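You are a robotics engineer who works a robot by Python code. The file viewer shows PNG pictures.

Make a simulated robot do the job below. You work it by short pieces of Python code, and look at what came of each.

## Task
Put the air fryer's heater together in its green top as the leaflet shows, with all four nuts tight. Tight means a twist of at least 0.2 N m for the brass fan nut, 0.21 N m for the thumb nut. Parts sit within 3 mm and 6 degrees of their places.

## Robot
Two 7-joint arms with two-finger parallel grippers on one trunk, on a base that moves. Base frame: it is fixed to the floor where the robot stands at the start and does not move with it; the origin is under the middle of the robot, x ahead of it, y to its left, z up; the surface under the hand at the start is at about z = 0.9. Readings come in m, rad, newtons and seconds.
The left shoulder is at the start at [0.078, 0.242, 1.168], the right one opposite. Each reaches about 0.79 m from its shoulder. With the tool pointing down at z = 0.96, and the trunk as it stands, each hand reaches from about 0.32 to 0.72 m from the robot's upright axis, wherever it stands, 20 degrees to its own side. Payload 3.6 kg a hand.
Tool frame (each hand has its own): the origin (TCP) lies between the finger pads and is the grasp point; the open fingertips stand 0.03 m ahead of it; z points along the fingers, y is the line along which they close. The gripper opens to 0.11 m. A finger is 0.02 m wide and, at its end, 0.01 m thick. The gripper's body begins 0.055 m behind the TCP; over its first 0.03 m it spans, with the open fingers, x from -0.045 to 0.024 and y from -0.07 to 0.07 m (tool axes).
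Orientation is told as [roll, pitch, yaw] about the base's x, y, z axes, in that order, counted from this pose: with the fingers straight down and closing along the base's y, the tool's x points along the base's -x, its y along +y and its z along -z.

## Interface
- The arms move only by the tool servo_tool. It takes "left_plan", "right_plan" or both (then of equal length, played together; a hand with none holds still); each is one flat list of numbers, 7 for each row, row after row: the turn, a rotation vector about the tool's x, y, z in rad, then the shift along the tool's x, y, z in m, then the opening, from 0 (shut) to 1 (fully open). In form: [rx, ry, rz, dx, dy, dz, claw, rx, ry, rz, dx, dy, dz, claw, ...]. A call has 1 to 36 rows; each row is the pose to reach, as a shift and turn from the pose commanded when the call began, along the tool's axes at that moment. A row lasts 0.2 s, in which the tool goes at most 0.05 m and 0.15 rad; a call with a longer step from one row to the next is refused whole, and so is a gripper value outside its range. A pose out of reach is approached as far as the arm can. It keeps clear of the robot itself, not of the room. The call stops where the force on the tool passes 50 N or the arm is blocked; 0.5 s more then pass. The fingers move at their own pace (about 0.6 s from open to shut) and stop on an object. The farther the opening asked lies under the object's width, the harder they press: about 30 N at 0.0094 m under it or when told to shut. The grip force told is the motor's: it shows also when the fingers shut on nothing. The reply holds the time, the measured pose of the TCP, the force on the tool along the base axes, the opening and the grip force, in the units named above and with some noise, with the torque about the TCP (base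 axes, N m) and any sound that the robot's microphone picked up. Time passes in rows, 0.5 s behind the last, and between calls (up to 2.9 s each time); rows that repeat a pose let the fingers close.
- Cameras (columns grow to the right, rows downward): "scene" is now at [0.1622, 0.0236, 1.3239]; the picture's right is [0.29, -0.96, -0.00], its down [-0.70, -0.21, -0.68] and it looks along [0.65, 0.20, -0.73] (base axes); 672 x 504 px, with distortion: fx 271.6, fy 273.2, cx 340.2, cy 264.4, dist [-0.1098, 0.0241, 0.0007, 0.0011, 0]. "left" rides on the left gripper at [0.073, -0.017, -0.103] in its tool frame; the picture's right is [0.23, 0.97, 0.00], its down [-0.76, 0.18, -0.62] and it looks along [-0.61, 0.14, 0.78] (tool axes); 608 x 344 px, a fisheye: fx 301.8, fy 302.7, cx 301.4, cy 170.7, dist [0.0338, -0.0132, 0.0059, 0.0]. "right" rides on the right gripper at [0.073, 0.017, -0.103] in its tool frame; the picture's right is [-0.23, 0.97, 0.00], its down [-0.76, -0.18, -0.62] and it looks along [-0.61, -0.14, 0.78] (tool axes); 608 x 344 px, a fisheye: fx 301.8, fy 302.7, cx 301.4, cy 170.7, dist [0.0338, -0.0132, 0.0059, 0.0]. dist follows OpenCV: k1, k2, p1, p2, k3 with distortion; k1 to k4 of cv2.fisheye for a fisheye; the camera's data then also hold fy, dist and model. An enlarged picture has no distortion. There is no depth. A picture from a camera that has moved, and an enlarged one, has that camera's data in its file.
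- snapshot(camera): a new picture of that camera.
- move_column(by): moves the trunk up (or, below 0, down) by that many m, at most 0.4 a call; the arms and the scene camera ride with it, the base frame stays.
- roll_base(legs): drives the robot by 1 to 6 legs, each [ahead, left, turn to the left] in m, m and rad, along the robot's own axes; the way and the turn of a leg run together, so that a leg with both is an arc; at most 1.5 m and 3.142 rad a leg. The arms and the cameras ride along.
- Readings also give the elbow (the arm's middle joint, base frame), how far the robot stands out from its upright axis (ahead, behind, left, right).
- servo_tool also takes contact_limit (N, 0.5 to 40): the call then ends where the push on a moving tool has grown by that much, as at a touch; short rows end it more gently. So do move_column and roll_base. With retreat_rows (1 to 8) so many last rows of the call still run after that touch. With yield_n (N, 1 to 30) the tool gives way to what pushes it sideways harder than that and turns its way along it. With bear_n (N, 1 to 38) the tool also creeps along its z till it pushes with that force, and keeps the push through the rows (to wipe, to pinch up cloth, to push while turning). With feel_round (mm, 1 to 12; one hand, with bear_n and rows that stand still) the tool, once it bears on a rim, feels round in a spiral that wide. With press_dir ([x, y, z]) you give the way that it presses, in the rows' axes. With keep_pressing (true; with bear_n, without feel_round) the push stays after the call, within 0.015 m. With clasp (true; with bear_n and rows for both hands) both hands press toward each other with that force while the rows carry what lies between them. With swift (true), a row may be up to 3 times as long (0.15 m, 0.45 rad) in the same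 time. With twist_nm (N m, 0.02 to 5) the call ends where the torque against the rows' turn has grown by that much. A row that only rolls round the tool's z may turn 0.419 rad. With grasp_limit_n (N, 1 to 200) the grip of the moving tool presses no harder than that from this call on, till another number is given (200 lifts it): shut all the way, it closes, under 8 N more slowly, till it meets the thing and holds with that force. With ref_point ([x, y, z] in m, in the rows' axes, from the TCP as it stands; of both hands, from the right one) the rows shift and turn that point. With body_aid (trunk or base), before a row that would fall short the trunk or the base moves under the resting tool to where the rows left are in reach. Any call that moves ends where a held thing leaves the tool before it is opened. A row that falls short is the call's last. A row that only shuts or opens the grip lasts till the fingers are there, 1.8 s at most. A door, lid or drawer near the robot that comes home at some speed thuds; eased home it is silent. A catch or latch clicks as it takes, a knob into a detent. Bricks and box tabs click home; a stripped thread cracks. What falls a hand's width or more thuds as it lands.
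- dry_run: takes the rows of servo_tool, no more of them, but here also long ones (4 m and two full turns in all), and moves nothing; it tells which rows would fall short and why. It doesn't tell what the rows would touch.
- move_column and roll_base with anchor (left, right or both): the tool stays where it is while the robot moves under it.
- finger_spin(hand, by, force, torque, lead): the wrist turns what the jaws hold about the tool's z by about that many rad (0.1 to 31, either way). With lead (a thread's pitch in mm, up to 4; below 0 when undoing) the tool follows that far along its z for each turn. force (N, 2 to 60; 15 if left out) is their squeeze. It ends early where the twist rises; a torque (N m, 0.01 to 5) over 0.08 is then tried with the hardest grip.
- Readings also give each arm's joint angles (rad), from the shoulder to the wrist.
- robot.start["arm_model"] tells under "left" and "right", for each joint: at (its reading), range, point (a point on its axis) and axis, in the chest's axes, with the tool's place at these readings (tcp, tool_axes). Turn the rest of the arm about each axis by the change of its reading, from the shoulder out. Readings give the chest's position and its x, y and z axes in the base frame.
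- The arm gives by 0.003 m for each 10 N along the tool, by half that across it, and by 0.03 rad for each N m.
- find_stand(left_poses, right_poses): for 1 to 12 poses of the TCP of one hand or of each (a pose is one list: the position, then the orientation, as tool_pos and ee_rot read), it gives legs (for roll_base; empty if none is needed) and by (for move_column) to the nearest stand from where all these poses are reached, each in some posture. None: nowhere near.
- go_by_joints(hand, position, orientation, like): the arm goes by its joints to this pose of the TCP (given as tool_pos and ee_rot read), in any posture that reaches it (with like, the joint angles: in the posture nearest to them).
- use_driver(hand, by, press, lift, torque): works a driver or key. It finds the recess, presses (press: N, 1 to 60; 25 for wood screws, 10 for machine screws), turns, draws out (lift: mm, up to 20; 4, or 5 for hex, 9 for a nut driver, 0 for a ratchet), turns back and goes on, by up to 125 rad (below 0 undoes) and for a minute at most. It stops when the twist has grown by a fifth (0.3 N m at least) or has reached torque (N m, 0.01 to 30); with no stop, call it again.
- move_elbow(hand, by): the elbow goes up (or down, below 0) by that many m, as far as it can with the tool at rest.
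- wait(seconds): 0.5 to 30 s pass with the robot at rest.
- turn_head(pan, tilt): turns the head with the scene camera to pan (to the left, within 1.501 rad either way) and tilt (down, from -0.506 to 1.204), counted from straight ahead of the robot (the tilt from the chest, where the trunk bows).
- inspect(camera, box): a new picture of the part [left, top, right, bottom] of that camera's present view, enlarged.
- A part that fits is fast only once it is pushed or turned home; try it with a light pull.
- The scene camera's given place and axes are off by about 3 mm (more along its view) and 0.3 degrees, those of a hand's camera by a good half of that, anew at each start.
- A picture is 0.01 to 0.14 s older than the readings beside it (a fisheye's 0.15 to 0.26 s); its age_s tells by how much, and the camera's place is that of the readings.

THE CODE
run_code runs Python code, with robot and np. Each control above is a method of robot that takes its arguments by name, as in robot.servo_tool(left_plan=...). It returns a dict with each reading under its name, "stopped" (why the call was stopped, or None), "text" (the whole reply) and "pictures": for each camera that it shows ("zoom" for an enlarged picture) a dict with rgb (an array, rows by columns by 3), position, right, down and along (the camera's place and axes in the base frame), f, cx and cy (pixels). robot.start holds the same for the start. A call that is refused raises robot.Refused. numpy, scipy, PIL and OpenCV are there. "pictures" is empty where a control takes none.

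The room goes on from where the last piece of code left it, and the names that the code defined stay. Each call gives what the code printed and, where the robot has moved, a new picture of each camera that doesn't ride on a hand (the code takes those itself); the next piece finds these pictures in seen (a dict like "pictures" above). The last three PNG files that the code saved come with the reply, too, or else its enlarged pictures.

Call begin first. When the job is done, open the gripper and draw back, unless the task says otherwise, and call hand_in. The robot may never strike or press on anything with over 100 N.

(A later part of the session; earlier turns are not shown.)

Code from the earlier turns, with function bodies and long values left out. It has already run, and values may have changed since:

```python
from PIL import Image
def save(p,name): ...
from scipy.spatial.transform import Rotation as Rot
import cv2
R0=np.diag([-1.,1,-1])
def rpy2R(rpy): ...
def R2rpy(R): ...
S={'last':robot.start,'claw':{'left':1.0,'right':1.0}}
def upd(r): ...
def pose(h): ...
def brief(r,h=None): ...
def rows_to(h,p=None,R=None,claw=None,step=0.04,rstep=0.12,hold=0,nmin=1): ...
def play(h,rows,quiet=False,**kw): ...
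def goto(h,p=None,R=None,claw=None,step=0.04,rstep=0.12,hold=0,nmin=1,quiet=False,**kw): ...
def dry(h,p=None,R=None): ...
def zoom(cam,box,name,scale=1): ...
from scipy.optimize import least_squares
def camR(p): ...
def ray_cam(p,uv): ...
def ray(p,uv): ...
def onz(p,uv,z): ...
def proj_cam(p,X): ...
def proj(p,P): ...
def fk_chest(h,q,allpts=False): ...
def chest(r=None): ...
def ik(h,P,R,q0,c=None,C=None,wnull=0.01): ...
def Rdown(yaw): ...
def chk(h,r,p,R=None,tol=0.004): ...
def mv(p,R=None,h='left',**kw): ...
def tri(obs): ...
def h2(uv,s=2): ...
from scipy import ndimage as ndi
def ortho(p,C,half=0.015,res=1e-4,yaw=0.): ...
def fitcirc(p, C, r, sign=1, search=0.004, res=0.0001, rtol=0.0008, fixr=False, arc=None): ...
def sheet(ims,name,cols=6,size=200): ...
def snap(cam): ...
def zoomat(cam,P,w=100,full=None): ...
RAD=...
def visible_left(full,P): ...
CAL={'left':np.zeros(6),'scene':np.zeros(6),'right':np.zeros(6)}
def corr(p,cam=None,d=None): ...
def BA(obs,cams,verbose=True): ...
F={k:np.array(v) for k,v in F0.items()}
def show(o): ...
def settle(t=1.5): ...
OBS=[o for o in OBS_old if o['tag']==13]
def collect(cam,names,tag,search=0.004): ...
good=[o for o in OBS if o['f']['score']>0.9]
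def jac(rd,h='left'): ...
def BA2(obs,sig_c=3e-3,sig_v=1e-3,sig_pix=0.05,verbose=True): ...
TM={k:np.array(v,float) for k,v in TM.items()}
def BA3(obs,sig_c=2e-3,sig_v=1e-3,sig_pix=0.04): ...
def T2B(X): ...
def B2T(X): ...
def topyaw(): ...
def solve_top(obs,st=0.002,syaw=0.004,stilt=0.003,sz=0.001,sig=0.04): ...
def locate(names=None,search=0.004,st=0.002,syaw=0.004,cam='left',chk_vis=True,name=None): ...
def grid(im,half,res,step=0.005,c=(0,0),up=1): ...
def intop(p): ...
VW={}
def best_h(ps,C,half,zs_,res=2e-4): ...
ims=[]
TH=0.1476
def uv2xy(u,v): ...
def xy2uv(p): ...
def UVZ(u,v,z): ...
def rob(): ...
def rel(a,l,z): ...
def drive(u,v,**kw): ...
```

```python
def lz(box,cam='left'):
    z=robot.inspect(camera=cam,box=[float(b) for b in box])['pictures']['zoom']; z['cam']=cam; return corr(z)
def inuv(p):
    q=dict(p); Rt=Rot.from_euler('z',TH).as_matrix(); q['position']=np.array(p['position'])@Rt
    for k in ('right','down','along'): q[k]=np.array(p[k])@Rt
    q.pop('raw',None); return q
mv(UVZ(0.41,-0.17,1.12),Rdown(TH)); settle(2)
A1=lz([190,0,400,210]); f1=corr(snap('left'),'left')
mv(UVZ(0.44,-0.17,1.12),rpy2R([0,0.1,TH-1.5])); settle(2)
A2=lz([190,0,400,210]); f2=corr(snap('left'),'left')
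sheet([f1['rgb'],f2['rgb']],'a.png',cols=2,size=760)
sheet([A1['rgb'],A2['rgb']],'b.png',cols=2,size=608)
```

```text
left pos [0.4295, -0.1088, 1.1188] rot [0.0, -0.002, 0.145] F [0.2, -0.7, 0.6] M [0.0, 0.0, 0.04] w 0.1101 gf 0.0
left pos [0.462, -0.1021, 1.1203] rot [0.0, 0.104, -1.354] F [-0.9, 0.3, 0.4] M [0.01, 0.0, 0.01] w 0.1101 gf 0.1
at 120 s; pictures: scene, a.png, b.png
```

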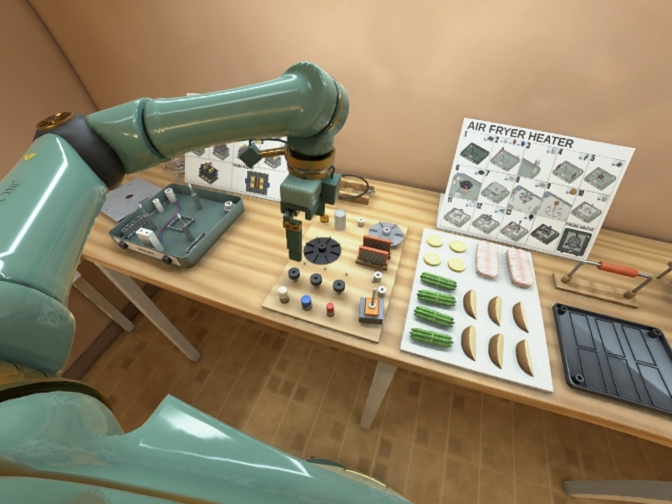

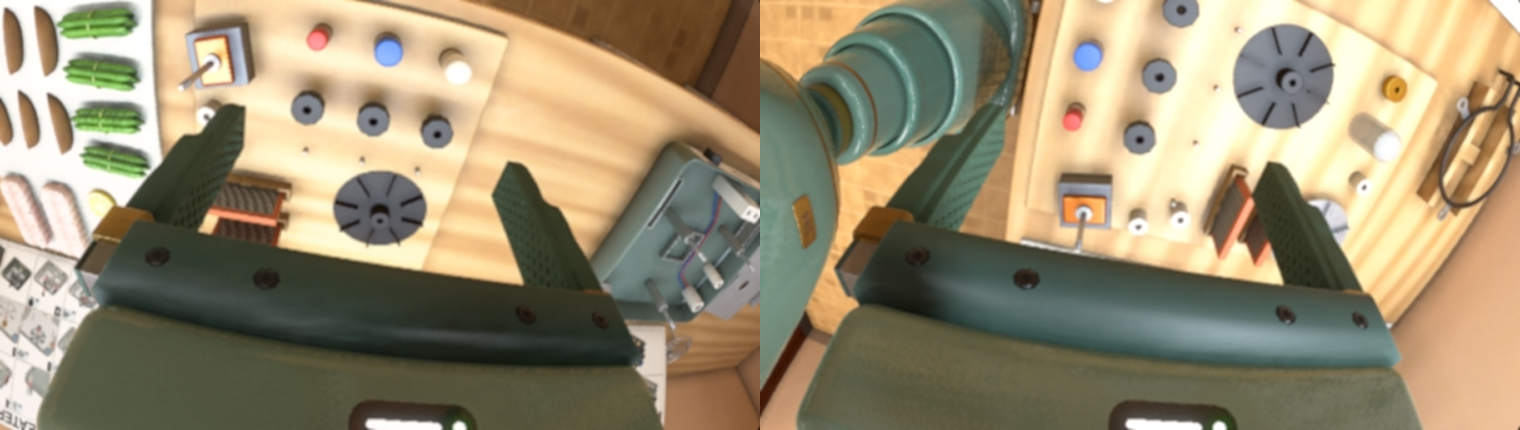

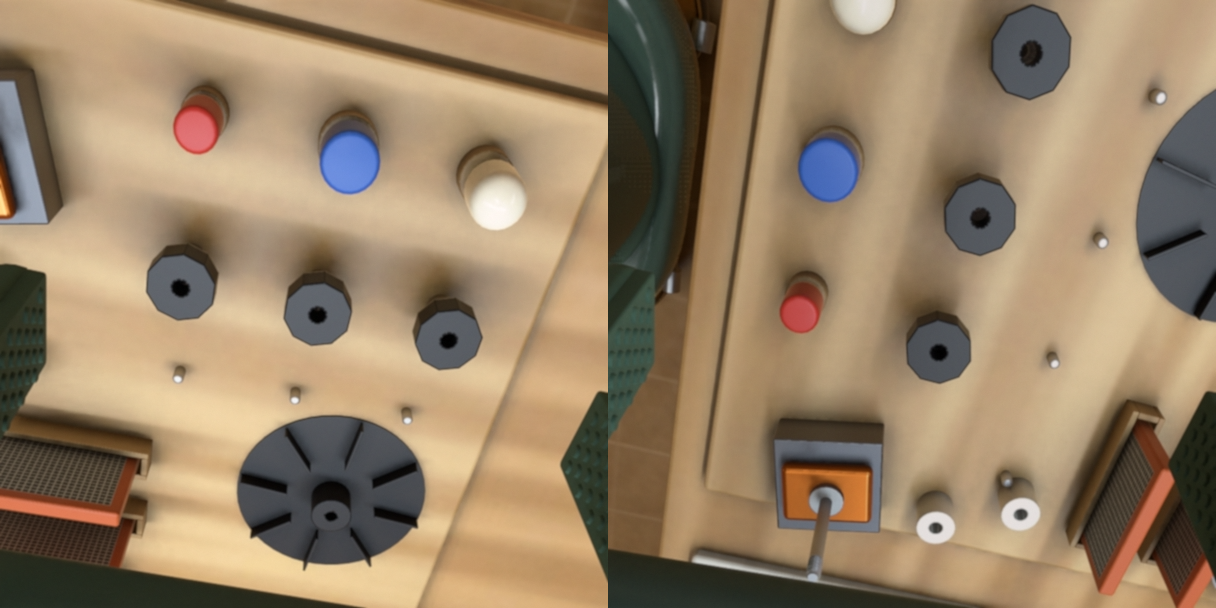

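```python
pairs={'red':((197,129),(192,314)),'blue':((350,162),(220,169)),'nutL':((448,340),(423,52)),'nutM':((317,315),(372,217)),'nutR':((180,288),(331,352)),'pinL':((407,418),(550,97)),'pinM':((295,398),(493,241)),'pinR':((179,377),(445,362))}
PT={}
for k,(a,b) in pairs.items():
    X,e=tri([(A1,a),(A2,b)]); PT[k]=X; print(k,X.round(4),xy2uv(X).round(4),e)
s125=lambda u,v:(np.array([u,v])+.5)/1.25-.5
for k,a,b in [('bfan',(379,215),(1291-760,82)),('shaft',(181,91),(1079-760,254)),('bulb',(458,72),(1108-760,-10))]:
    X,e=tri([(f1,s125(*a)),(f2,s125(*b))]); PT[k]=X; print(k,X.round(4),xy2uv(X).round(4),e)
ims=[]
for k,r_,sg in [('red',0.007,0),('blue',0.011,0),('nutL',0.0033,1),('nutM',0.0033,1),('nutR',0.0033,1)]:
    for p in (A1,A2): ims.append(grid(ortho(p,PT[k],0.02,1.5e-4),0.02,1.5e-4))
sheet(ims,'a.png',cols=6,size=267)
p=zoom('scene',[268,262,358,330],'z1.png',1.6)
```

```text
red [ 0.4334 -0.155   0.9441] [ 0.4059 -0.217 ] [0.43, 0.43]
blue [ 0.4246 -0.1016  0.942 ] [ 0.4051 -0.1629] [0.91, 0.91]
nutL [ 0.4723 -0.0392  0.9458] [ 0.4614 -0.1082] [1.08, 1.08]
nutM [ 0.481  -0.0926  0.9462] [ 0.4621 -0.1623] [1.11, 1.11]
nutR [ 0.4899 -0.146   0.9457] [ 0.4631 -0.2165] [0.92, 0.92]
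pinL [ 0.5246 -0.0311  0.923 ] [ 0.5144 -0.1079] [1.06, 1.06]
pinM [ 0.5336 -0.0839  0.9224] [ 0.5154 -0.1615] [1.09, 1.09]
pinR [ 0.5419 -0.1369  0.923 ] [ 0.5159 -0.2152] [0.85, 0.85]
bfan [ 0.5914 -0.0455  0.9165] [ 0.5782 -0.132 ] [0.54, 0.54]
shaft [ 0.4747 -0.2297  1.005 ] [ 0.4357 -0.297 ] [0.25, 0.25]
bulb [ 0.4176 -0.0485  0.9462] [ 0.4059 -0.1094] [0.33, 0.33]
at 120 s; pictures: a.png, z1.png
```

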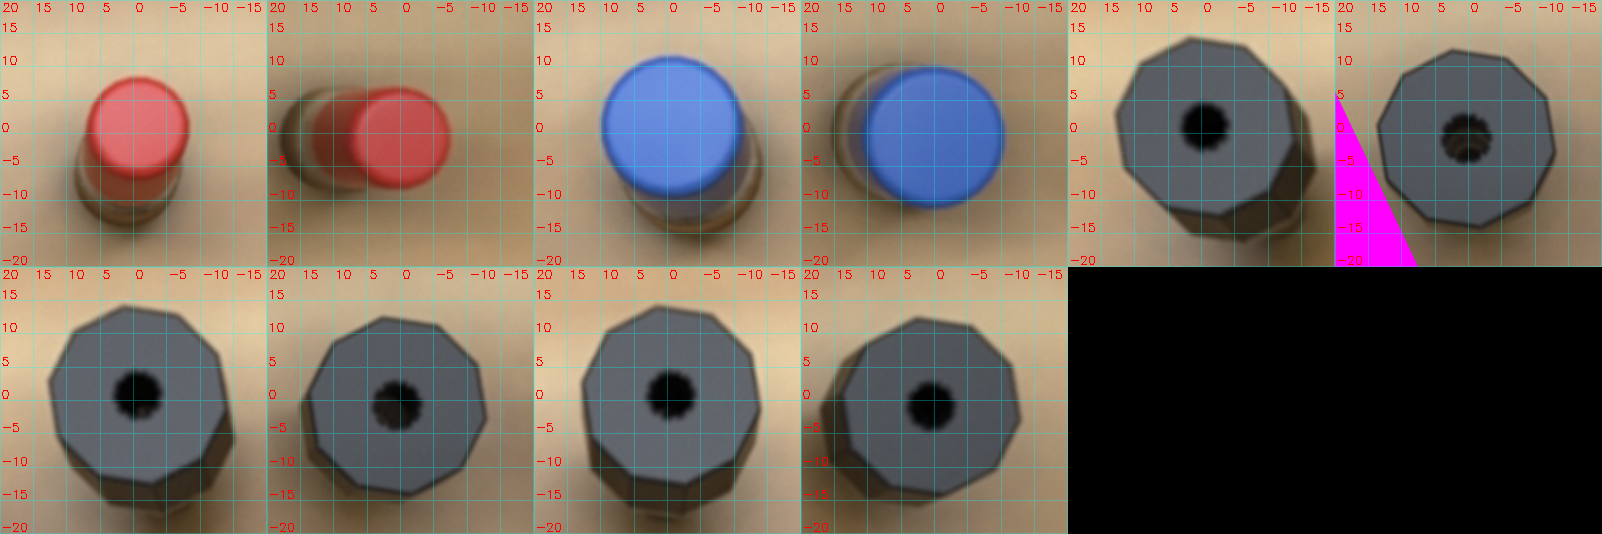

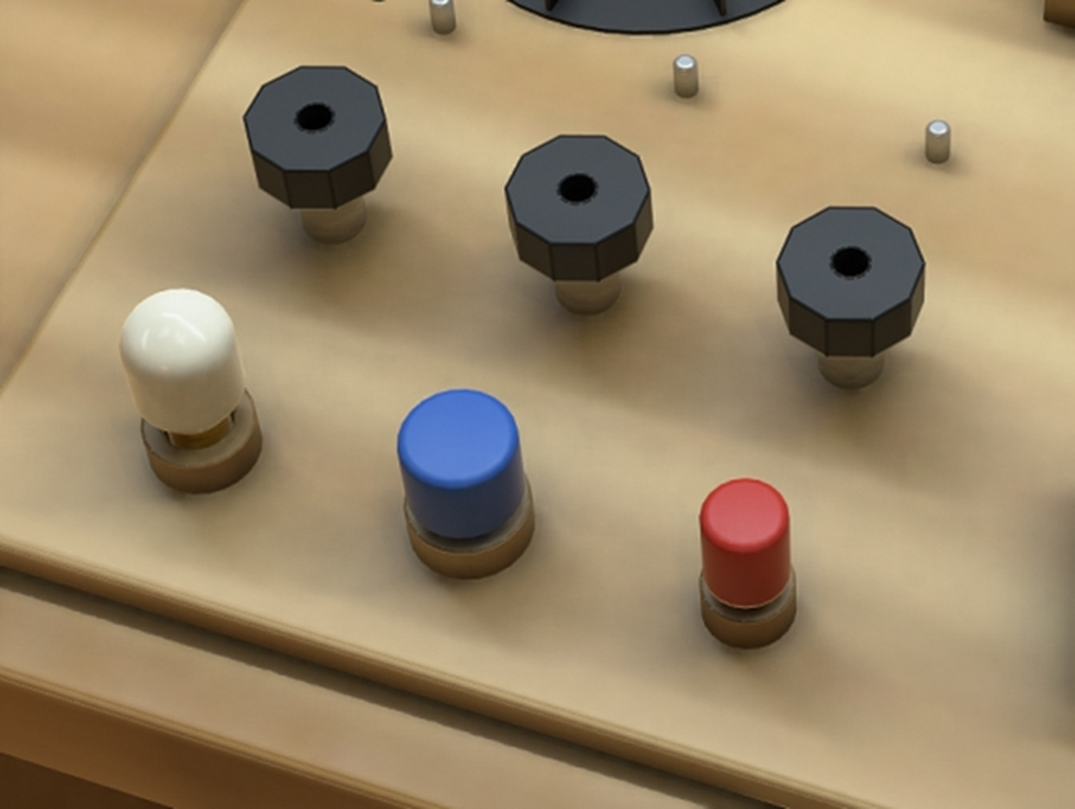

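```python
for k in TM: F[k]=T2B(TM[k])
for k in ['nutL','nutM','nutR']:
    fs=[fitcirc(p,PT[k],0.0035,1,rtol=0.0003) for p in (A1,A2)]
    PT[k],e=tri([(p,f['uv']) for p,f in zip((A1,A2),fs)]); F[k]=PT[k]; RAD[k]=(0.0035,1); print(k,PT[k].round(4),e,[f['r'] for f in fs])
SO=[]
def scene_collect(names,tag,search=0.009):
    n=len(OBS); ims=collect('scene',names,tag,search=search); SO.extend([o for o in OBS[n:] if o['f']['score']>0.85]); del OBS[n:]; return ims
ims=scene_collect(['nutL','nutM','nutR','blue','red','bulb','tL','tR'],100)
sheet(ims,'a.png',cols=8,size=170)
def cal_scene():
    def res(x):
        out=[]
        for o in SO:
            p=corr(o['p'],'scene',x); Xc=(o.setdefault('X',F[o['name']].copy())-p['position'])@camR(p)
            out.append((Xc[:2]-Xc[2]*(o['f']['uv']-[p['cx'],p['cy']])/p['f'])*1000/0.7)
        return np.r_[np.concatenate(out),x/np.array([.005]*3+[.003,.003,.005])]
    s=least_squares(res,CAL['scene'],x_scale=1e-3,loss='soft_l1'); CAL['scene']=s.x; print((s.x*1e3).round(2),(s.fun[:-6]*.7).round(2))
cal_scene()
def elev(p,C,hw=0.02,zlo=0.9,zhi=0.96,res=1e-4,step=0.005,nrm=None):
    d=np.array(C[:2])-np.array(p['position'][:2]) if nrm is None else np.array(nrm[:2],float); d/=np.linalg.norm(d); rt=np.array([d[1],-d[0],0])
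    a=np.arange(-hw,hw+res/2,res); zz=np.arange(zhi,zlo-res/2,-res)
    P=(np.array([C[0],C[1],0])+a[None,:,None]*rt+zz[:,None,None]*np.array([0,0,1.])).reshape(-1,3)
    uv=proj(p,P).reshape(len(zz),len(a),2).astype(np.float32)
    im=cv2.remap(p['rgb'],uv[...,0],uv[...,1],cv2.INTER_CUBIC,borderValue=(255,0,255)); ov=im.copy()
    for g in np.arange(np.ceil(zlo/step-1e-6),np.floor(zhi/step+1e-6)+1)*step:
        k=int(round((zhi-g)/res)); cv2.line(ov,(0,k),(im.shape[1],k),(0,255,255),1)
        for I in (im,ov): cv2.putText(I,'%g'%round(g*1e3),(1,k-2),0,0.4,(255,0,0),1)
    for g in np.arange(-np.floor(hw/step),np.floor(hw/step)+1)*step:
        k=int(round((g+hw)/res)); cv2.line(ov,(k,0),(k,im.shape[0]),(0,255,255) if abs(g)>1e-6 else (255,0,0),1)
    return cv2.addWeighted(im,0.65,ov,0.35,0)
ims=[]
for k in ['bulb','blue','red','nutM']:
    z=corr(zoomat('scene',PT[k]-[0,0,0.015],w=100)); ims.append(elev(z,PT[k],0.02,0.9,0.965))
sheet(ims,'b.png',cols=4,size=401)
```

```text
nutL [ 0.4721 -0.0395  0.9469] [0.93, 0.93] [np.float64(0.0034301452025954464), np.float64(0.0037014452206370965)]
nutM [ 0.4809 -0.0927  0.9462] [0.96, 0.96] [np.float64(0.0035422492125858035), np.float64(0.003623212972244953)]
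nutR [ 0.4895 -0.146   0.9462] [0.94, 0.94] [np.float64(0.0035320065826065206), np.float64(0.0034581827657149)]
[ 0.24  2.06 -2.7   0.25 -5.6  -0.74] [ 0.62 -0.77  0.1  -0.28 -0.56 -0.04  0.35 -0.19  0.24 -0.3   0.26  1.11
 -0.54  0.27 -0.63  0.32]
at 120 s; pictures: a.png, b.png
```

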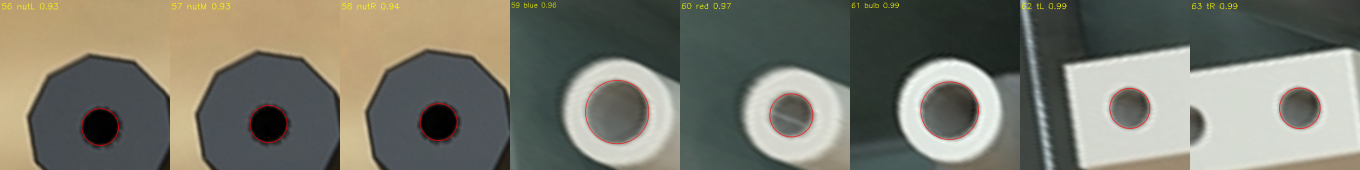

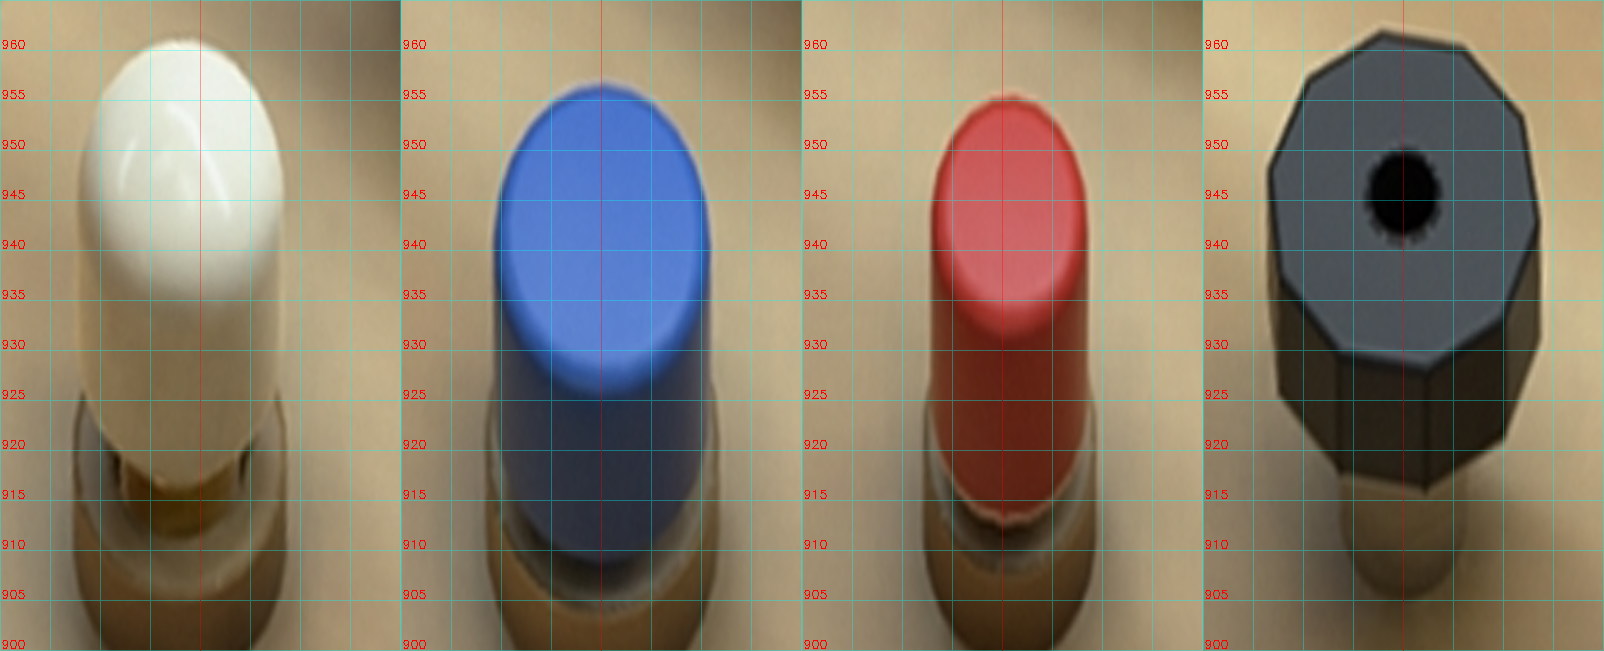

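```python
ts=[];Rs=[]
for o in OBS:
    if o['cam']!='left': continue
    R=rpy2R(o['rd']['left_ee_rot']); ts.append(R.T@(o['p']['position']-np.array(o['rd']['left_tool_pos']))); Rs.append(R.T@camR(o['p']))
MT=np.mean(ts,0); MR=Rot.from_matrix(np.array(Rs)).mean().as_matrix(); print(MT,np.std(ts,0),MR.T.round(4))
def xform(p,R,t):
    q=dict(p); q.pop('raw',None); q['position']=(np.array(p['position'])-t)@R
    for k in ('right','down','along'): q[k]=np.array(p[k])@R
    return q
def handframe(p):
    raw=p.get('raw',p); U,_,Vt=np.linalg.svd(camR(raw)); Rt=U@Vt@MR.T
    return Rt@R0, np.array(raw['position'])-Rt@MT
def inhand(p): return xform(p,*handframe(p))
def hand():  # precise hand frame (x ahead,y left,z up at rest) from the camera's data
    return handframe(snap('left'))
def fitsphere(p,C,r,sign=0,arc=None,**kw):
    d=np.array(p['position'])-C; d/=np.linalg.norm(d); ex=np.array([0,0,1.])-d*d[2]; ex/=np.linalg.norm(ex)
    R=np.array([ex,np.cross(d,ex),d]).T; q=xform(p,R,C)
    f=fitcirc(q,np.zeros(3),r,sign,arc=arc or (lambda e:e[:,0]>-0.15),**kw)
    if f: f['X']=onz(p,f['uv'],C[2])
    return f
def setgrip(w,h='left',rows=2,**kw):
    return play(h,[[0,0,0,0,0,0,float(np.clip(w/0.11,0,1))]]*rows,**kw)
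def fine(P,R,n=2,tol=0.00025,t=1.0,**kw):
    for i in range(n):
        p,Rc=pose('left')
        if i and np.linalg.norm(p-P)<tol and Rot.from_matrix(Rc.T@R).magnitude()<0.003: break
        goto('left',P,R,quiet=True,nmin=2,**kw); r=settle(t)
    print('fine err mm',((pose('left')[0]-P)*1e3).round(2),'rot',Rot.from_matrix(pose('left')[1]@R.T).as_rotvec().round(4),'F',r['left_mean force'])
    return r
PT['bulb']=UVZ(0.405,-0.1087,0.943)
mv([*PT['bulb'][:2],1.06],Rdown(TH),claw=0.045/0.11)
fine(np.r_[PT['bulb'][:2],1.0],Rdown(TH),step=0.02)
z=corr(zoomat('left',PT['bulb'],w=100))
f=fitsphere(z,PT['bulb'],0.010,-1); print({k:v for k,v in f.items() if k!='vis'},xy2uv(f['X']))
sheet([z['rgb'],f['vis'],snap('left')['rgb']],'a.png',cols=3,size=500)
```

```text
[ 0.07197579 -0.01776159 -0.10255344] [0.00087196 0.00112249 0.0005134 ] [[ 2.274e-01  9.738e-01 -3.000e-04]
 [-7.619e-01  1.777e-01 -6.228e-01]
 [-6.064e-01  1.419e-01  7.824e-01]]
left pos [0.4176, -0.0491, 1.0615] rot [0.001, 0.001, 0.152] F [0.0, -0.8, 0.0] M [-0.01, 0.02, -0.01] w 0.0453 gf 0.0
fine err mm [-0.48 -1.34 -1.1 ] rot [-0.0011  0.0008 -0.0066] F [0.17, 0.31, 0.01]
{'X': array([ 0.41652812, -0.04737315,  0.943     ]), 'r': np.float64(0.009872799549909432), 'uv': array([309.76568941, 319.06823474]), 'rms': np.float64(0.00012790741784476857), 'n': 0.8461538461538461, 'score': np.float64(0.6552028360829277)} [ 0.40503224 -0.10811462]
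at 127 s; pictures: scene, a.png
```

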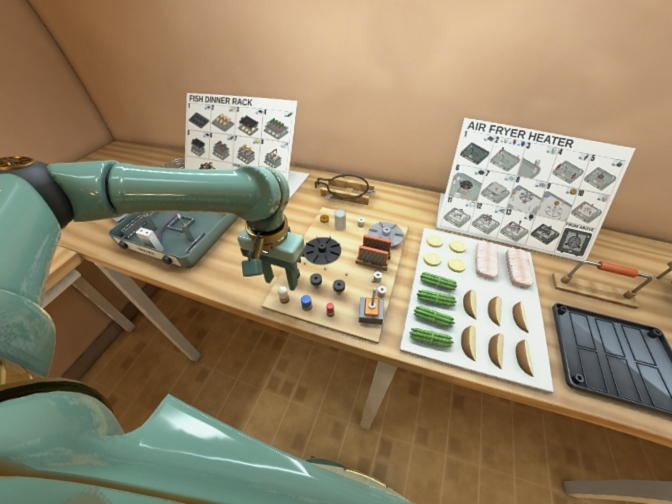

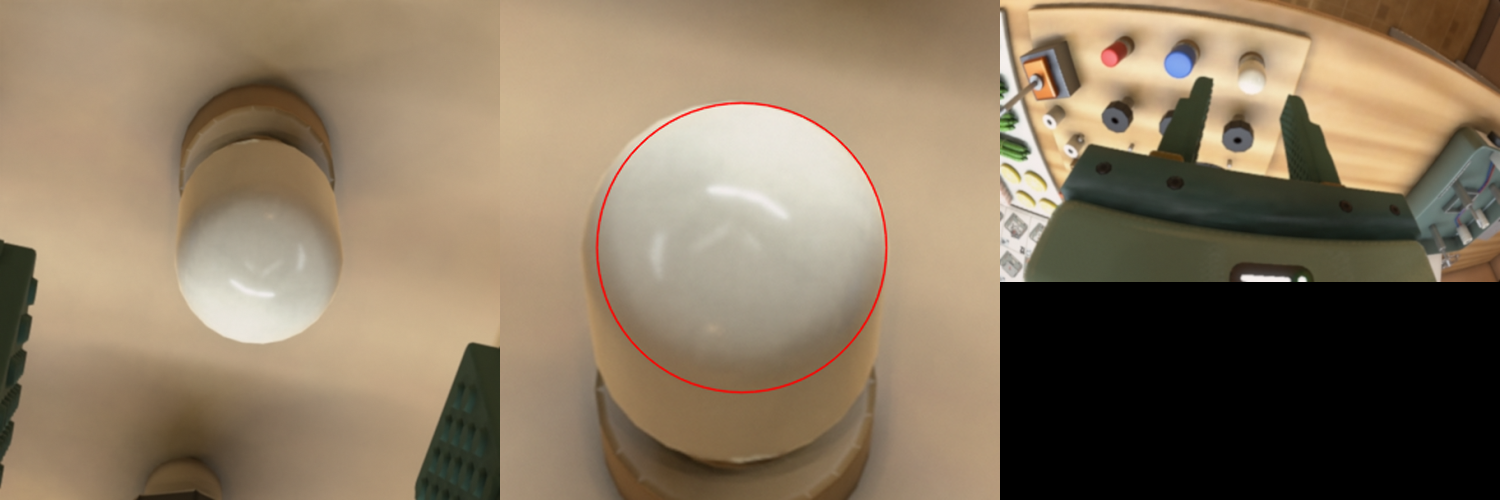

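```python
seen_t=set()
for o in OBS:
    if o['cam']!='left' or o['tag'] in seen_t: continue
    seen_t.add(o['tag'])
    R=rpy2R(o['rd']['left_ee_rot']); Rh,th=handframe(o['p'])
    c,C=chest(o['rd']);P,RR=fk_chest('left',o['rd']['left_joint angles'])
    print(o['tag'],((th-o['rd']['left_tool_pos'])*1e3).round(2),(Rot.from_matrix(Rh@R0@R.T).as_rotvec()*1e3).round(1),'fk-tool',((c+C@P-o['rd']['left_tool_pos'])*1e3).round(2))
alt=[]
for o in good:
    o2=dict(o); p=dict(o['p']); R=rpy2R(o['rd']['left_ee_rot']); p['position']=np.array(o['rd']['left_tool_pos'])+R@MT; p['right'],p['down'],p['along']=(R@MR).T; o2['p']=p; alt.append(o2)
x=BA3(good,1e-5,1e-5,0.3); x=BA3(alt,1e-5,1e-5,0.3)
```

```text
13 [ 0.25 -0.61  0.29] [1.4 1.1 0.9] fk-tool [-0.45 -0.48  0.63]
20 [0.83 0.39 0.11] [ 1.2  0.8 -0.4] fk-tool [-0.18 -0.74  0.24]
21 [ 0.86 -1.53  0.33] [-0.3 -1.9  0.4] fk-tool [ 1.42 -0.91  3.03]
22 [-0.64  0.61  0.21] [ 1.2  0.5 -1.5] fk-tool [ 0.06 -0.78  2.17]
23 [-0.27 -0.89 -0.76] [-1.2 -0.1 -1. ] fk-tool [-0.77 -1.43  0.89]
24 [-0.67 -1.28  0.74] [ 0.7 -1.8 -1.1] fk-tool [-0.91  0.49  0.87]
25 [-0.09  0.22  0.09] [-0.8 -0.2  1.2] fk-tool [-0.58  1.76  0.56]
26 [ 0.86 -1.5   0.61] [ 1.6 -1.4  1.2] fk-tool [-0.41 -0.01  0.74]
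27 [ 2.23 -0.18 -0.34] [ 1.4 -0.7  0.8] fk-tool [-1.    1.5  -0.11]
28 [ 1.25 -0.65 -0.2 ] [-0.1  1.3 -2.1] fk-tool [-0.85  1.17  0.34]
29 [ 1.45 -1.11 -1.23] [1.5 1.4 1.5] fk-tool [-0.61  0.36 -1.08]
30 [-0.19  0.07 -0.71] [-0.5 -0.7 -0.6] fk-tool [-0.67  0.18  0.33]
31 [-1.32 -1.26 -0.14] [-1.1  0.3 -0.4] fk-tool [-0.53 -0.29 -0.43]
cost 321.0957510888083 cam [-0.67 -3.05  4.19 -0.1   1.07 -4.26] sd [0.76 0.93 0.99 0.27 0.28 0.26]
joint [-0. -0. -0.  0.  0. -0. -0.] rms 0.5153026516088769 top [0.4842 0.3903 0.9472 0.1485] [0.06 0.06 0.26 1.07]
cost 280.920256703057 cam [-7.27 -2.63  1.45  0.65 -1.13 -5.14] sd [0.76 0.93 0.99 0.27 0.28 0.26]
joint [-0. -0. -0.  0. -0.  0. -0.] rms 0.47571304565728356 top [0.4832 0.3911 0.9478 0.1506] [0.06 0.06 0.26 1.08]
at 127 s; pictures: none, as the robot has not moved
```

```python
def step(d=(0,0,0),rv=(0,0,0),n=1,claw=None,quiet=True,hold=0,**kw):
    # d, rv in hand axes (x ahead,y left,z up)
    c=S['claw']['left'] if claw is None else claw
    d=R0@np.array(d,float); rv=R0@np.array(rv,float)
    rows=[list(rv*k/n)+list(d*k/n)+[c] for k in range(1,n+1)]; rows+=[rows[-1]]*hold
    return play('left',rows,quiet=quiet,**kw)
def probe():
    z=corr(zoomat('left',PT['nutL'],w=100)); f=fitcirc(z,PT['nutL'],0.0035,1,search=0.003,rtol=0.0002,fixr=True)
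    zh_=inhand(z); Xh=onz(zh_,f['uv'],-0.0525)
    Rh,th=handframe(z); p,R=pose('left')
    return Xh,th,p,R2rpy(Rh@R0),R2rpy(R),np.array(S['last']['left_joint angles'])
b=probe()
for d in [(0,0,0),(0.5,0,0),(0.5,0,0),(0.5,0,0),(-0.5,0,0),(-0.5,0,0),(-0.5,0,0),(0,0.5,0),(0,0.5,0),(0,0.5,0),(0,-0.5,0),(0,-0.5,0),(0,-0.5,0),(0,0,0)]:
    step(np.array(d)*1e-3); settle(1); a=probe(); Rz=Rot.from_euler('z',TH).as_matrix()
    print(d,'seen',(-(a[0]-b[0])*1e3).round(2)[:2],'cam',((a[1]-b[1])@Rz*1e3).round(2),((a[3]-b[3])*1e3).round(1),'tool',((a[2]-b[2])@Rz*1e3).round(2),((a[4]-b[4])*1e3).round(0),((a[5]-b[5])*1e3).round(0))
sheet([f['vis']],'a.png')
```

```text
(0, 0, 0) seen [0.04 0.09] cam [0.01 0.   0.01] [ 0.  -0.1 -0. ] tool [0. 0. 0.] [0. 0. 0.] [0. 0. 0. 0. 0. 0. 0.]
(0.5, 0, 0) seen [ 0.11 -0.03] cam [ 0.4  -0.06 -0.39] [ 0.  -0.1 -0.1] tool [2.11 0.6  1.1 ] [0. 0. 0.] [-2. -2.  0. -2.  0.  2. -2.]
(0.5, 0, 0) seen [0.91 0.03] cam [-0.34 -0.82  0.54] [-0.7 -0.7  0. ] tool [ 1.98 -0.29  1.  ] [0. 0. 0.] [ 0. -2.  2. -3.  2.  0. -2.]
(0.5, 0, 0) seen [ 0.97 -0.  ] cam [ 0.07 -0.77  0.14] [-0.6 -0.8  0. ] tool [ 2.39 -0.25  0.6 ] [0. 0. 0.] [-2. -3.  2. -5.  0.  2. -2.]
(-0.5, 0, 0) seen [0.96 0.02] cam [ 0.07 -0.77  0.14] [-0.7 -0.7  0.1] tool [ 2.39 -0.25  0.6 ] [0. 0. 0.] [-2. -2.  2. -5.  0.  2. -2.]
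(-0.5, 0, 0) seen [ 0.   -0.29] cam [ 0.15 -0.02 -1.86] [-0.7 -0.7  0.9] tool [ 2.32 -0.75  0.6 ] [0. 0. 0.] [-2. -2.  0. -2. -1.  2.  0.]
(-0.5, 0, 0) seen [-0.78 -0.73] cam [-0.43 -0.44 -1.54] [-0.2 -0.8  1.7] tool [ 1.12  0.04 -1.  ] [0. 0. 0.] [-4. -3.  0.  0. -3.  4.  2.]
(0, 0.5, 0) seen [-0.74 -0.74] cam [-0.42 -0.44 -1.54] [-0.3 -0.9  1.7] tool [ 1.12  0.04 -1.  ] [0. 0. 0.] [-4. -3.  0.  0. -3.  4.  2.]
(0, 0.5, 0) seen [-0.32  0.17] cam [ 0.34  0.75 -1.26] [ 0.8 -1.7  1.2] tool [-0.2   2.05 -0.3 ] [0. 0. 0.] [-2.  0.  0.  0. -1.  2.  0.]
(0, 0.5, 0) seen [-0.29  0.2 ] cam [ 0.34  0.75 -1.26] [ 0.8 -1.7  1.2] tool [-0.2   2.05 -0.3 ] [0. 0. 0.] [-2.  0.  0.  0. -1.  2.  0.]
(0, -0.5, 0) seen [-0.29  0.19] cam [ 0.34  0.75 -1.26] [ 0.8 -1.7  1.2] tool [-0.2   2.05 -0.3 ] [0. 0. 0.] [-2.  0.  0.  0. -1.  2.  0.]
(0, -0.5, 0) seen [-0.39 -0.1 ] cam [ 0.37 -0.11 -0.23] [-0.6 -1.1  1.3] tool [ 1.38 -0.91  1.  ] [0. 0. 0.] [0. 0. 0. 2. 0. 0. 2.]
(0, -0.5, 0) seen [-0.92 -1.38] cam [-0.65 -1.93 -1.13] [-2.5 -1.6  1.9] tool [ 0.61 -2.01  1.2 ] [0. 0. 0.] [-2. -3.  0.  4. -1.  2.  5.]
(0, 0, 0) seen [-0.94 -1.39] cam [-0.64 -1.83 -1.13] [-2.5 -1.6  1.9] tool [ 0.61 -2.01  1.2 ] [0. 0. 0.] [-2. -3.  0.  4. -1.  2.  5.]
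at 146 s; pictures: scene, a.png
```

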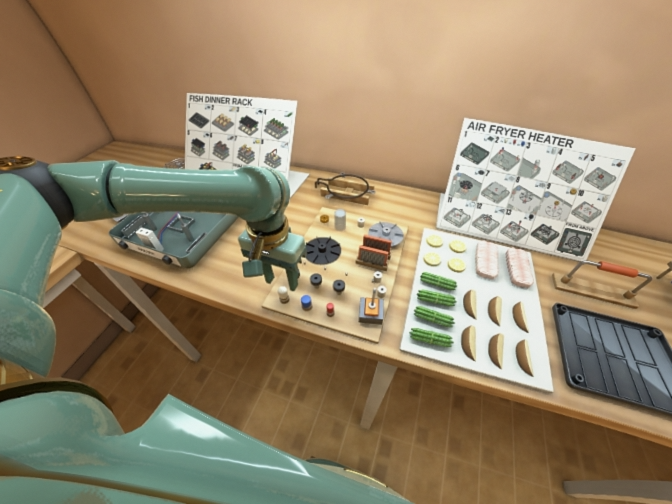

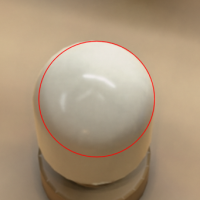

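```python
MT=np.array([0.0725,-0.017,-0.1027])
def est(p=None):
    Rh,th=handframe(p) if p is not None else hand(); pp,R=pose('left')
    return Rot.from_matrix([Rh,R@R0]).mean().as_matrix(),(th+pp)/2
def world(p):
    # picture with the camera placed by the mean of both readings
    q=inhand(p); Rh,th=est(p)
    return xform(q,Rh.T,-th@Rh)
from scipy.spatial import ConvexHull
def silh(p,X,prof,n=90):
    t=np.linspace(0,2*np.pi,n,endpoint=False)
    P=np.concatenate([np.c_[X[0]+r*np.cos(t),X[1]+r*np.sin(t),np.full(n,X[2]+z)] for r,z in prof])
    uv=proj(p,P); hl=ConvexHull(uv); return uv[hl.vertices],P[hl.vertices]
def rprof(R,H,rf,rb=0):
    a=np.linspace(0,np.pi/2,7)
    return [(R-rf+rf*np.cos(t),-rf+rf*np.sin(t)) for t in a]+[(R-rb+rb*np.cos(t),-H+rb-rb*np.sin(t)) for t in a]
def draw(p,curves,up=1,col=(255,0,0)):
    im=cv2.resize(p['rgb'],None,fx=up,fy=up,interpolation=cv2.INTER_CUBIC)
    for c in curves: cv2.polylines(im,[np.round(((c+.5)*up-.5)*16).astype(np.int32)],True,col,1,cv2.LINE_AA,4)
    return im
def circ(p,X,r,n=60):
    t=np.linspace(0,2*np.pi,n,endpoint=False); return proj(p,np.c_[X[0]+r*np.cos(t),X[1]+r*np.sin(t),np.full(n,X[2])])
z=corr(zoomat('left',PT['bulb'],w=100)); w=world(z)
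X=UVZ(0.4044,-0.1088,0.953)
fr=fitcirc(w,np.r_[X[:2],0.912],0.0106,1,search=0.002,arc=lambda e:e[:,0]<-0.3); print({k:v for k,v in fr.items() if k!='vis'},xy2uv(fr['X']))
im=draw(w,[silh(w,X,rprof(0.0103,0.025,0.008,0.002))[0],circ(w,np.r_[X[:2],0.912],0.0106),circ(w,np.r_[X[:2],0.920],0.0106)],2)
Image.fromarray(im).save('a.png')
```

```text
{'X': array([ 0.41444645, -0.04786832,  0.912     ]), 'r': np.float64(0.010268256207619664), 'uv': array([304.06439772, 183.98746525]), 'rms': np.float64(9.027597612794502e-05), 'n': 0.8275862068965517, 'score': np.float64(0.7326185873676313)} [ 0.40290039 -0.10829827]
at 146 s; pictures: a.png
```

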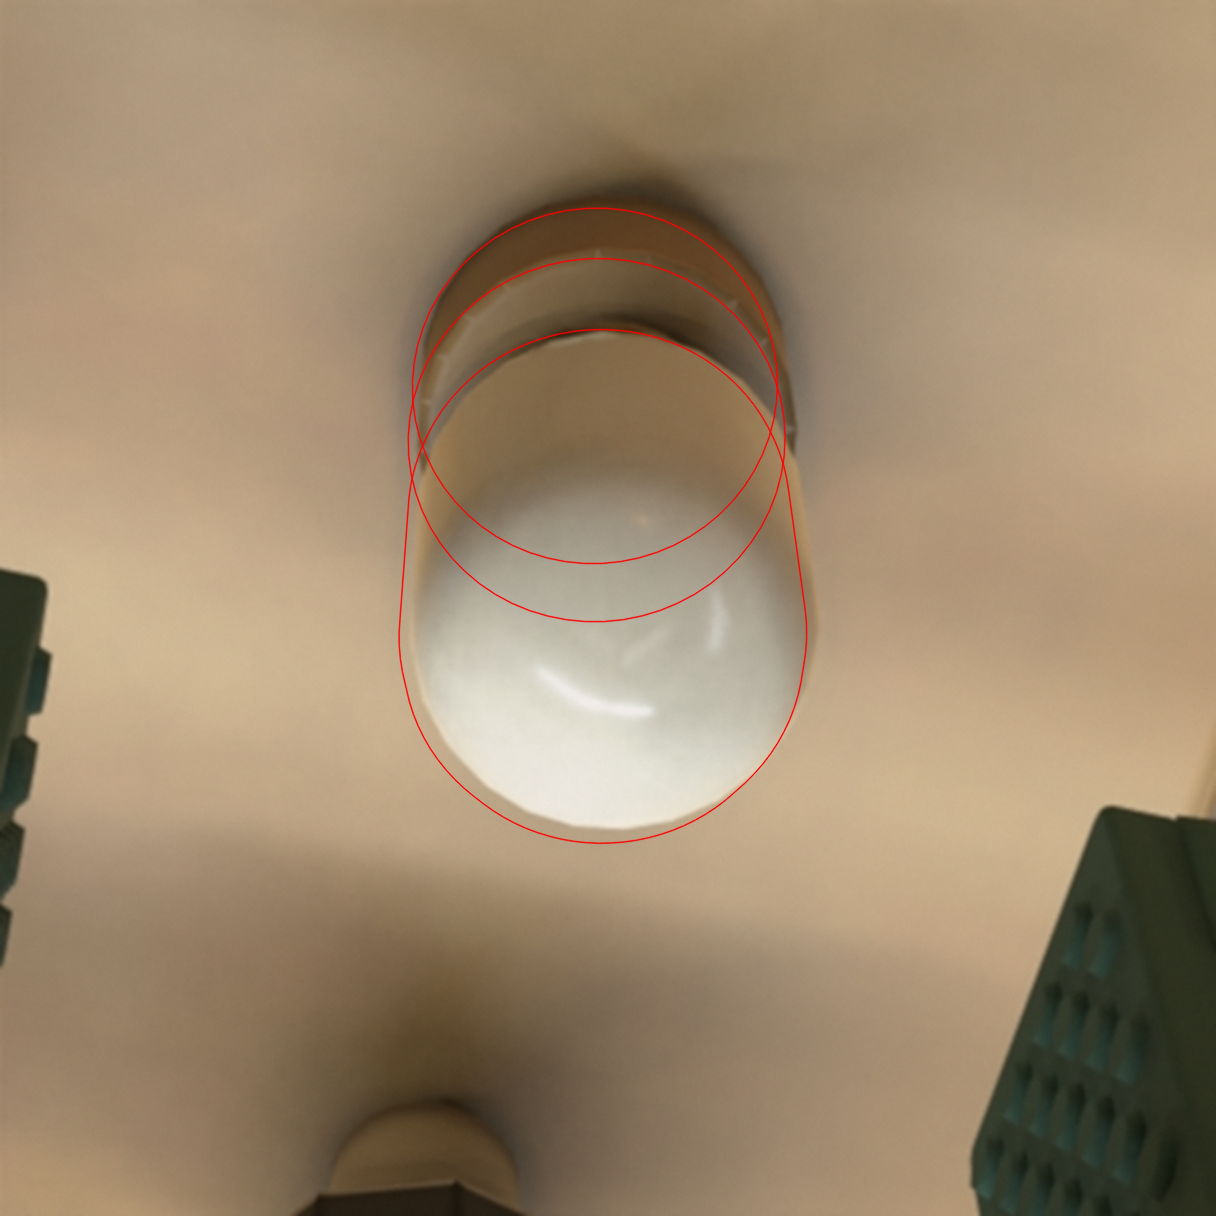

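```python
def Rz(a): return Rot.from_euler('z',a).as_matrix()
def fitsil(p,X,prof,free=(0,1),reach=10,mask=None,it=3,scale=False):
    X=np.array(X,float); im=ndi.gaussian_filter(p['rgb'].astype(float),(1.2,1.2,0)); sc=0.
    for k in range(it):
        pr=[(r+sc,z) for r,z in prof]
        uv,P=silh(p,X,pr); U=[];PP=[];N=[]
        for i in range(len(uv)):
            a,b=uv[i],uv[(i+1)%len(uv)]; L=np.linalg.norm(b-a); m=max(1,int(L/5)); nn=np.array([b[1]-a[1],a[0]-b[0]])/L
            for j in range(m):
                t=(j+.5)/m; U.append(a+(b-a)*t); PP.append(P[i]+(P[(i+1)%len(uv)]-P[i])*t); N.append(nn)
        U,PP,N=map(np.array,(U,PP,N))
        if mask is not None: ok=mask(PP-X); U,PP,N=U[ok],PP[ok],N[ok]
        rr=max(3,reach/(1+k)); d=np.arange(-rr,rr+.01,.5); Q=U[:,None]+d[None,:,None]*N[:,None]
        pf=np.stack([ndi.map_coordinates(im[...,c],[Q[...,1],Q[...,0]],order=1) for c in range(3)],-1)
        g=np.linalg.norm(np.gradient(pf,axis=1),axis=-1); j=g.argmax(1); gm=g.max(1); ok=(j>0)&(j<len(d)-1)&(gm>0.7)
        E=Q[np.arange(len(U)),j][ok]; PP=PP[ok]; N=N[ok]; rad=(PP-X)*[1,1,0]; rad/=np.linalg.norm(rad,axis=1,keepdims=True)+1e-9
        def res(x):
            D=np.zeros(3); D[list(free)]=x[:len(free)]
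            return ((proj(p,PP+D+(rad*x[-1] if scale else 0))-E)*N).sum(1)
        s=least_squares(res,np.zeros(len(free)+scale),loss='cauchy',f_scale=1.,x_scale=1e-3); X[list(free)]+=s.x[:len(free)]
        if scale: sc+=s.x[-1]
    vis=draw(p,[silh(p,X,[(r+sc,z) for r,z in prof])[0]])
    return dict(X=X,dr=sc,inl=float((np.abs(s.fun)<1.2).sum()/len(U)),vis=vis)
def moveto(P,Rd,frm=None,stepm=0.03,rstep=0.12,t=1.0,nmin=1,**kw):
    # Rd: hand frame (Rz(yaw) for fingers down)
    Rh,th=frm or est(); d=Rh.T@(np.array(P)-th); rv=Rot.from_matrix(Rh.T@Rd).as_rotvec()
    if np.linalg.norm(rv)<0.0025: rv*=0
    n=max(nmin,int(np.ceil(np.linalg.norm(d)/stepm)),int(np.ceil(np.linalg.norm(rv)/rstep)))
    r=step(d,rv,n,**kw)
    if r['stopped']: print('STOP:',r['stopped'])
    if t: r=settle(t)
    e=np.linalg.norm(np.array(r['left_tool_pos'])-P)
    if e>0.005: print('!! off by',round(e,4),r['left_tool_pos'],r['left_joint angles'])
    return r
BULB=rprof(0.0102,0.025,0.009,0.002)
f=fitsil(w,X,BULB,reach=12,scale=True); print(xy2uv(f['X']),f['dr'],f['inl']); ims=[f['vis']]
X=f['X']
r=moveto(np.r_[X[:2],0.962],Rz(TH),frm=est(z),stepm=0.01,contact_limit=5)
z=corr(zoomat('left',X,w=100)); w=world(z); f=fitsil(w,X,BULB,reach=12,scale=True); Rh,th=est(z); print('in hand',((f['X']-th)@Rh*1e3).round(2),f['dr'],f['inl'],th,r['left_mean force']); ims.append(f['vis'])
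ims.append(zoomat('scene',X,w=80)['rgb'])
sheet(ims,'a.png',cols=3,size=560)
```

```text
[ 0.40416003 -0.10821443] -5.7399429865406065e-05 0.7142857142857143
in hand [-0.62 -1.03 -7.56] -0.00011278734308343947 0.572463768115942 [ 0.41516103 -0.04574499  0.96056787] [0.06, 0.18, -0.13]
at 149 s; pictures: scene, a.png
```

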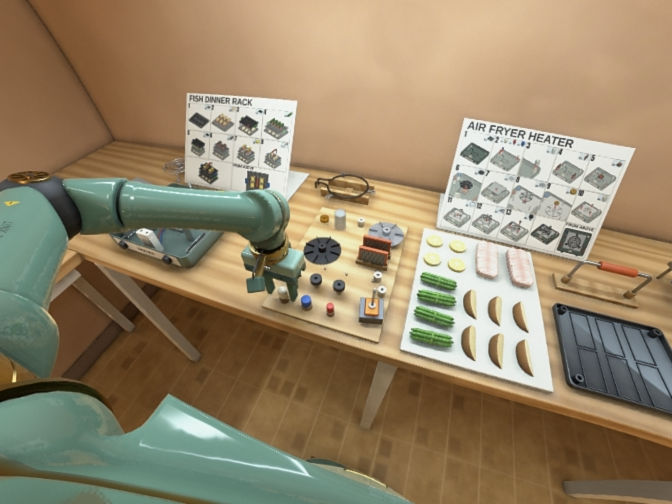

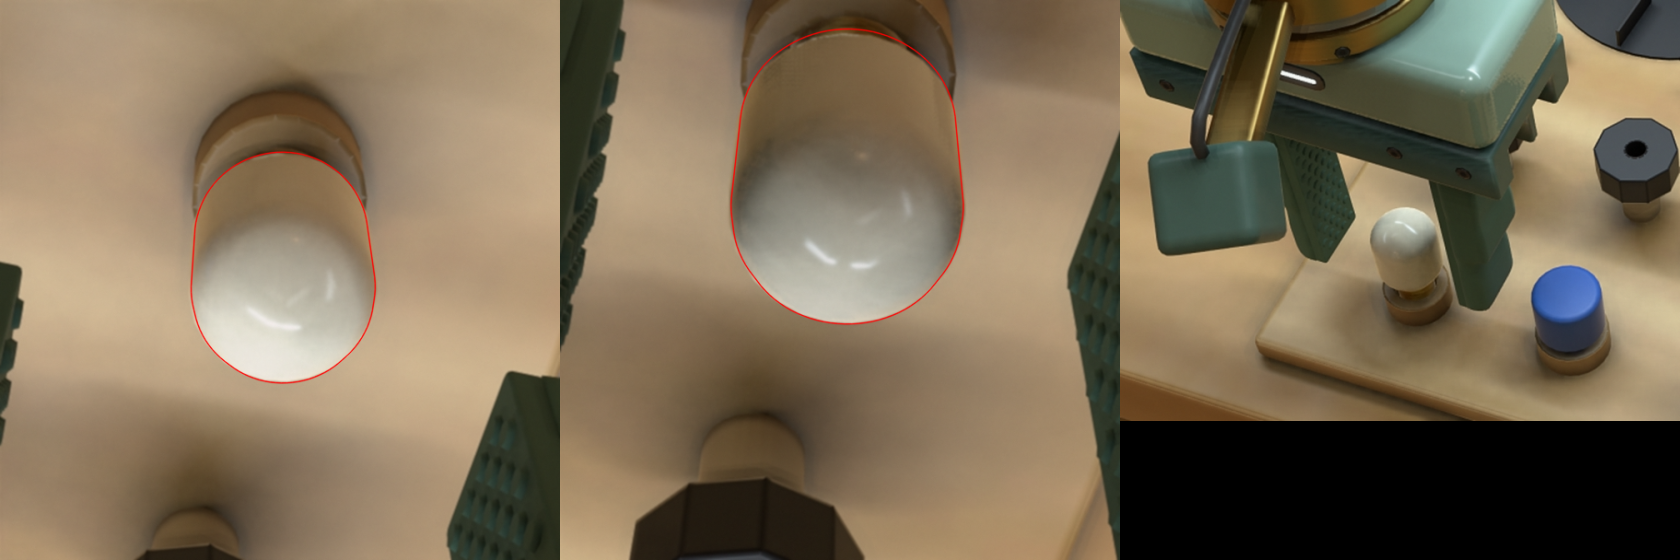

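```python
step([-0.0006,-0.001,0.0005]); r=settle(1)
def heldsil(Xh,prof,name=None,**kw):
    Rh,th=hand(); z=corr(zoomat('left',th+Rh@(np.array(Xh)+[0,0,prof[-1][1]/2]),w=100)); f=fitsil(inhand(z),Xh,prof,**kw); print('in hand',(f['X']*1e3).round(2),'dr',round(f['dr']*1e3,2),'inl',round(f['inl'],2)); return f
f0=heldsil([0,0,-0.008],BULB,reach=12)
r=step(claw=0.0,grasp_limit_n=18,hold=2,quiet=False); r=settle(1); print(r['left_mean force'],r['left_grip_width'],r['left_grip_force'])
f1=heldsil(f0['X'],BULB,reach=12)
r=step([0,0,0.03],n=10,contact_limit=8,quiet=False); r=settle(1); print(r['left_mean force'],r['left_grip_width'],r['left_grip_force'])
f2=heldsil(f1['X'],BULB,reach=12)
sheet([f0['vis'],f1['vis'],f2['vis']],'a.png',cols=3,size=500)
Rh,th=est(); z=corr(zoomat('scene',th-[0,0,0.03],w=70)); save(z,'b.png')
```

```text
in hand [-0.72  0.11 -8.  ] dr 0.0 inl 0.59
left pos [0.4154, -0.0473, 0.9617] rot [0.003, -0.005, 0.151] F [0.8, 0.6, 1.7] M [0.02, -0.01, 0.0] w 0.0195 gf 16.6
[0.09, 0.13, 1.07] 0.0195 17.1
in hand [-0.66  0.08 -8.  ] dr 0.0 inl 0.3
left pos [0.4147, -0.0466, 0.9925] rot [0.001, -0.005, 0.151] F [0.7, -0.3, -0.1] M [-0.01, -0.04, 0.02] w 0.0195 gf 17.0
[0.23, -0.15, -0.27] 0.0195 17.2
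in hand [-0.65  0.11 -8.  ] dr 0.0 inl 0.24
at 157 s; pictures: scene, a.png, b.png
```

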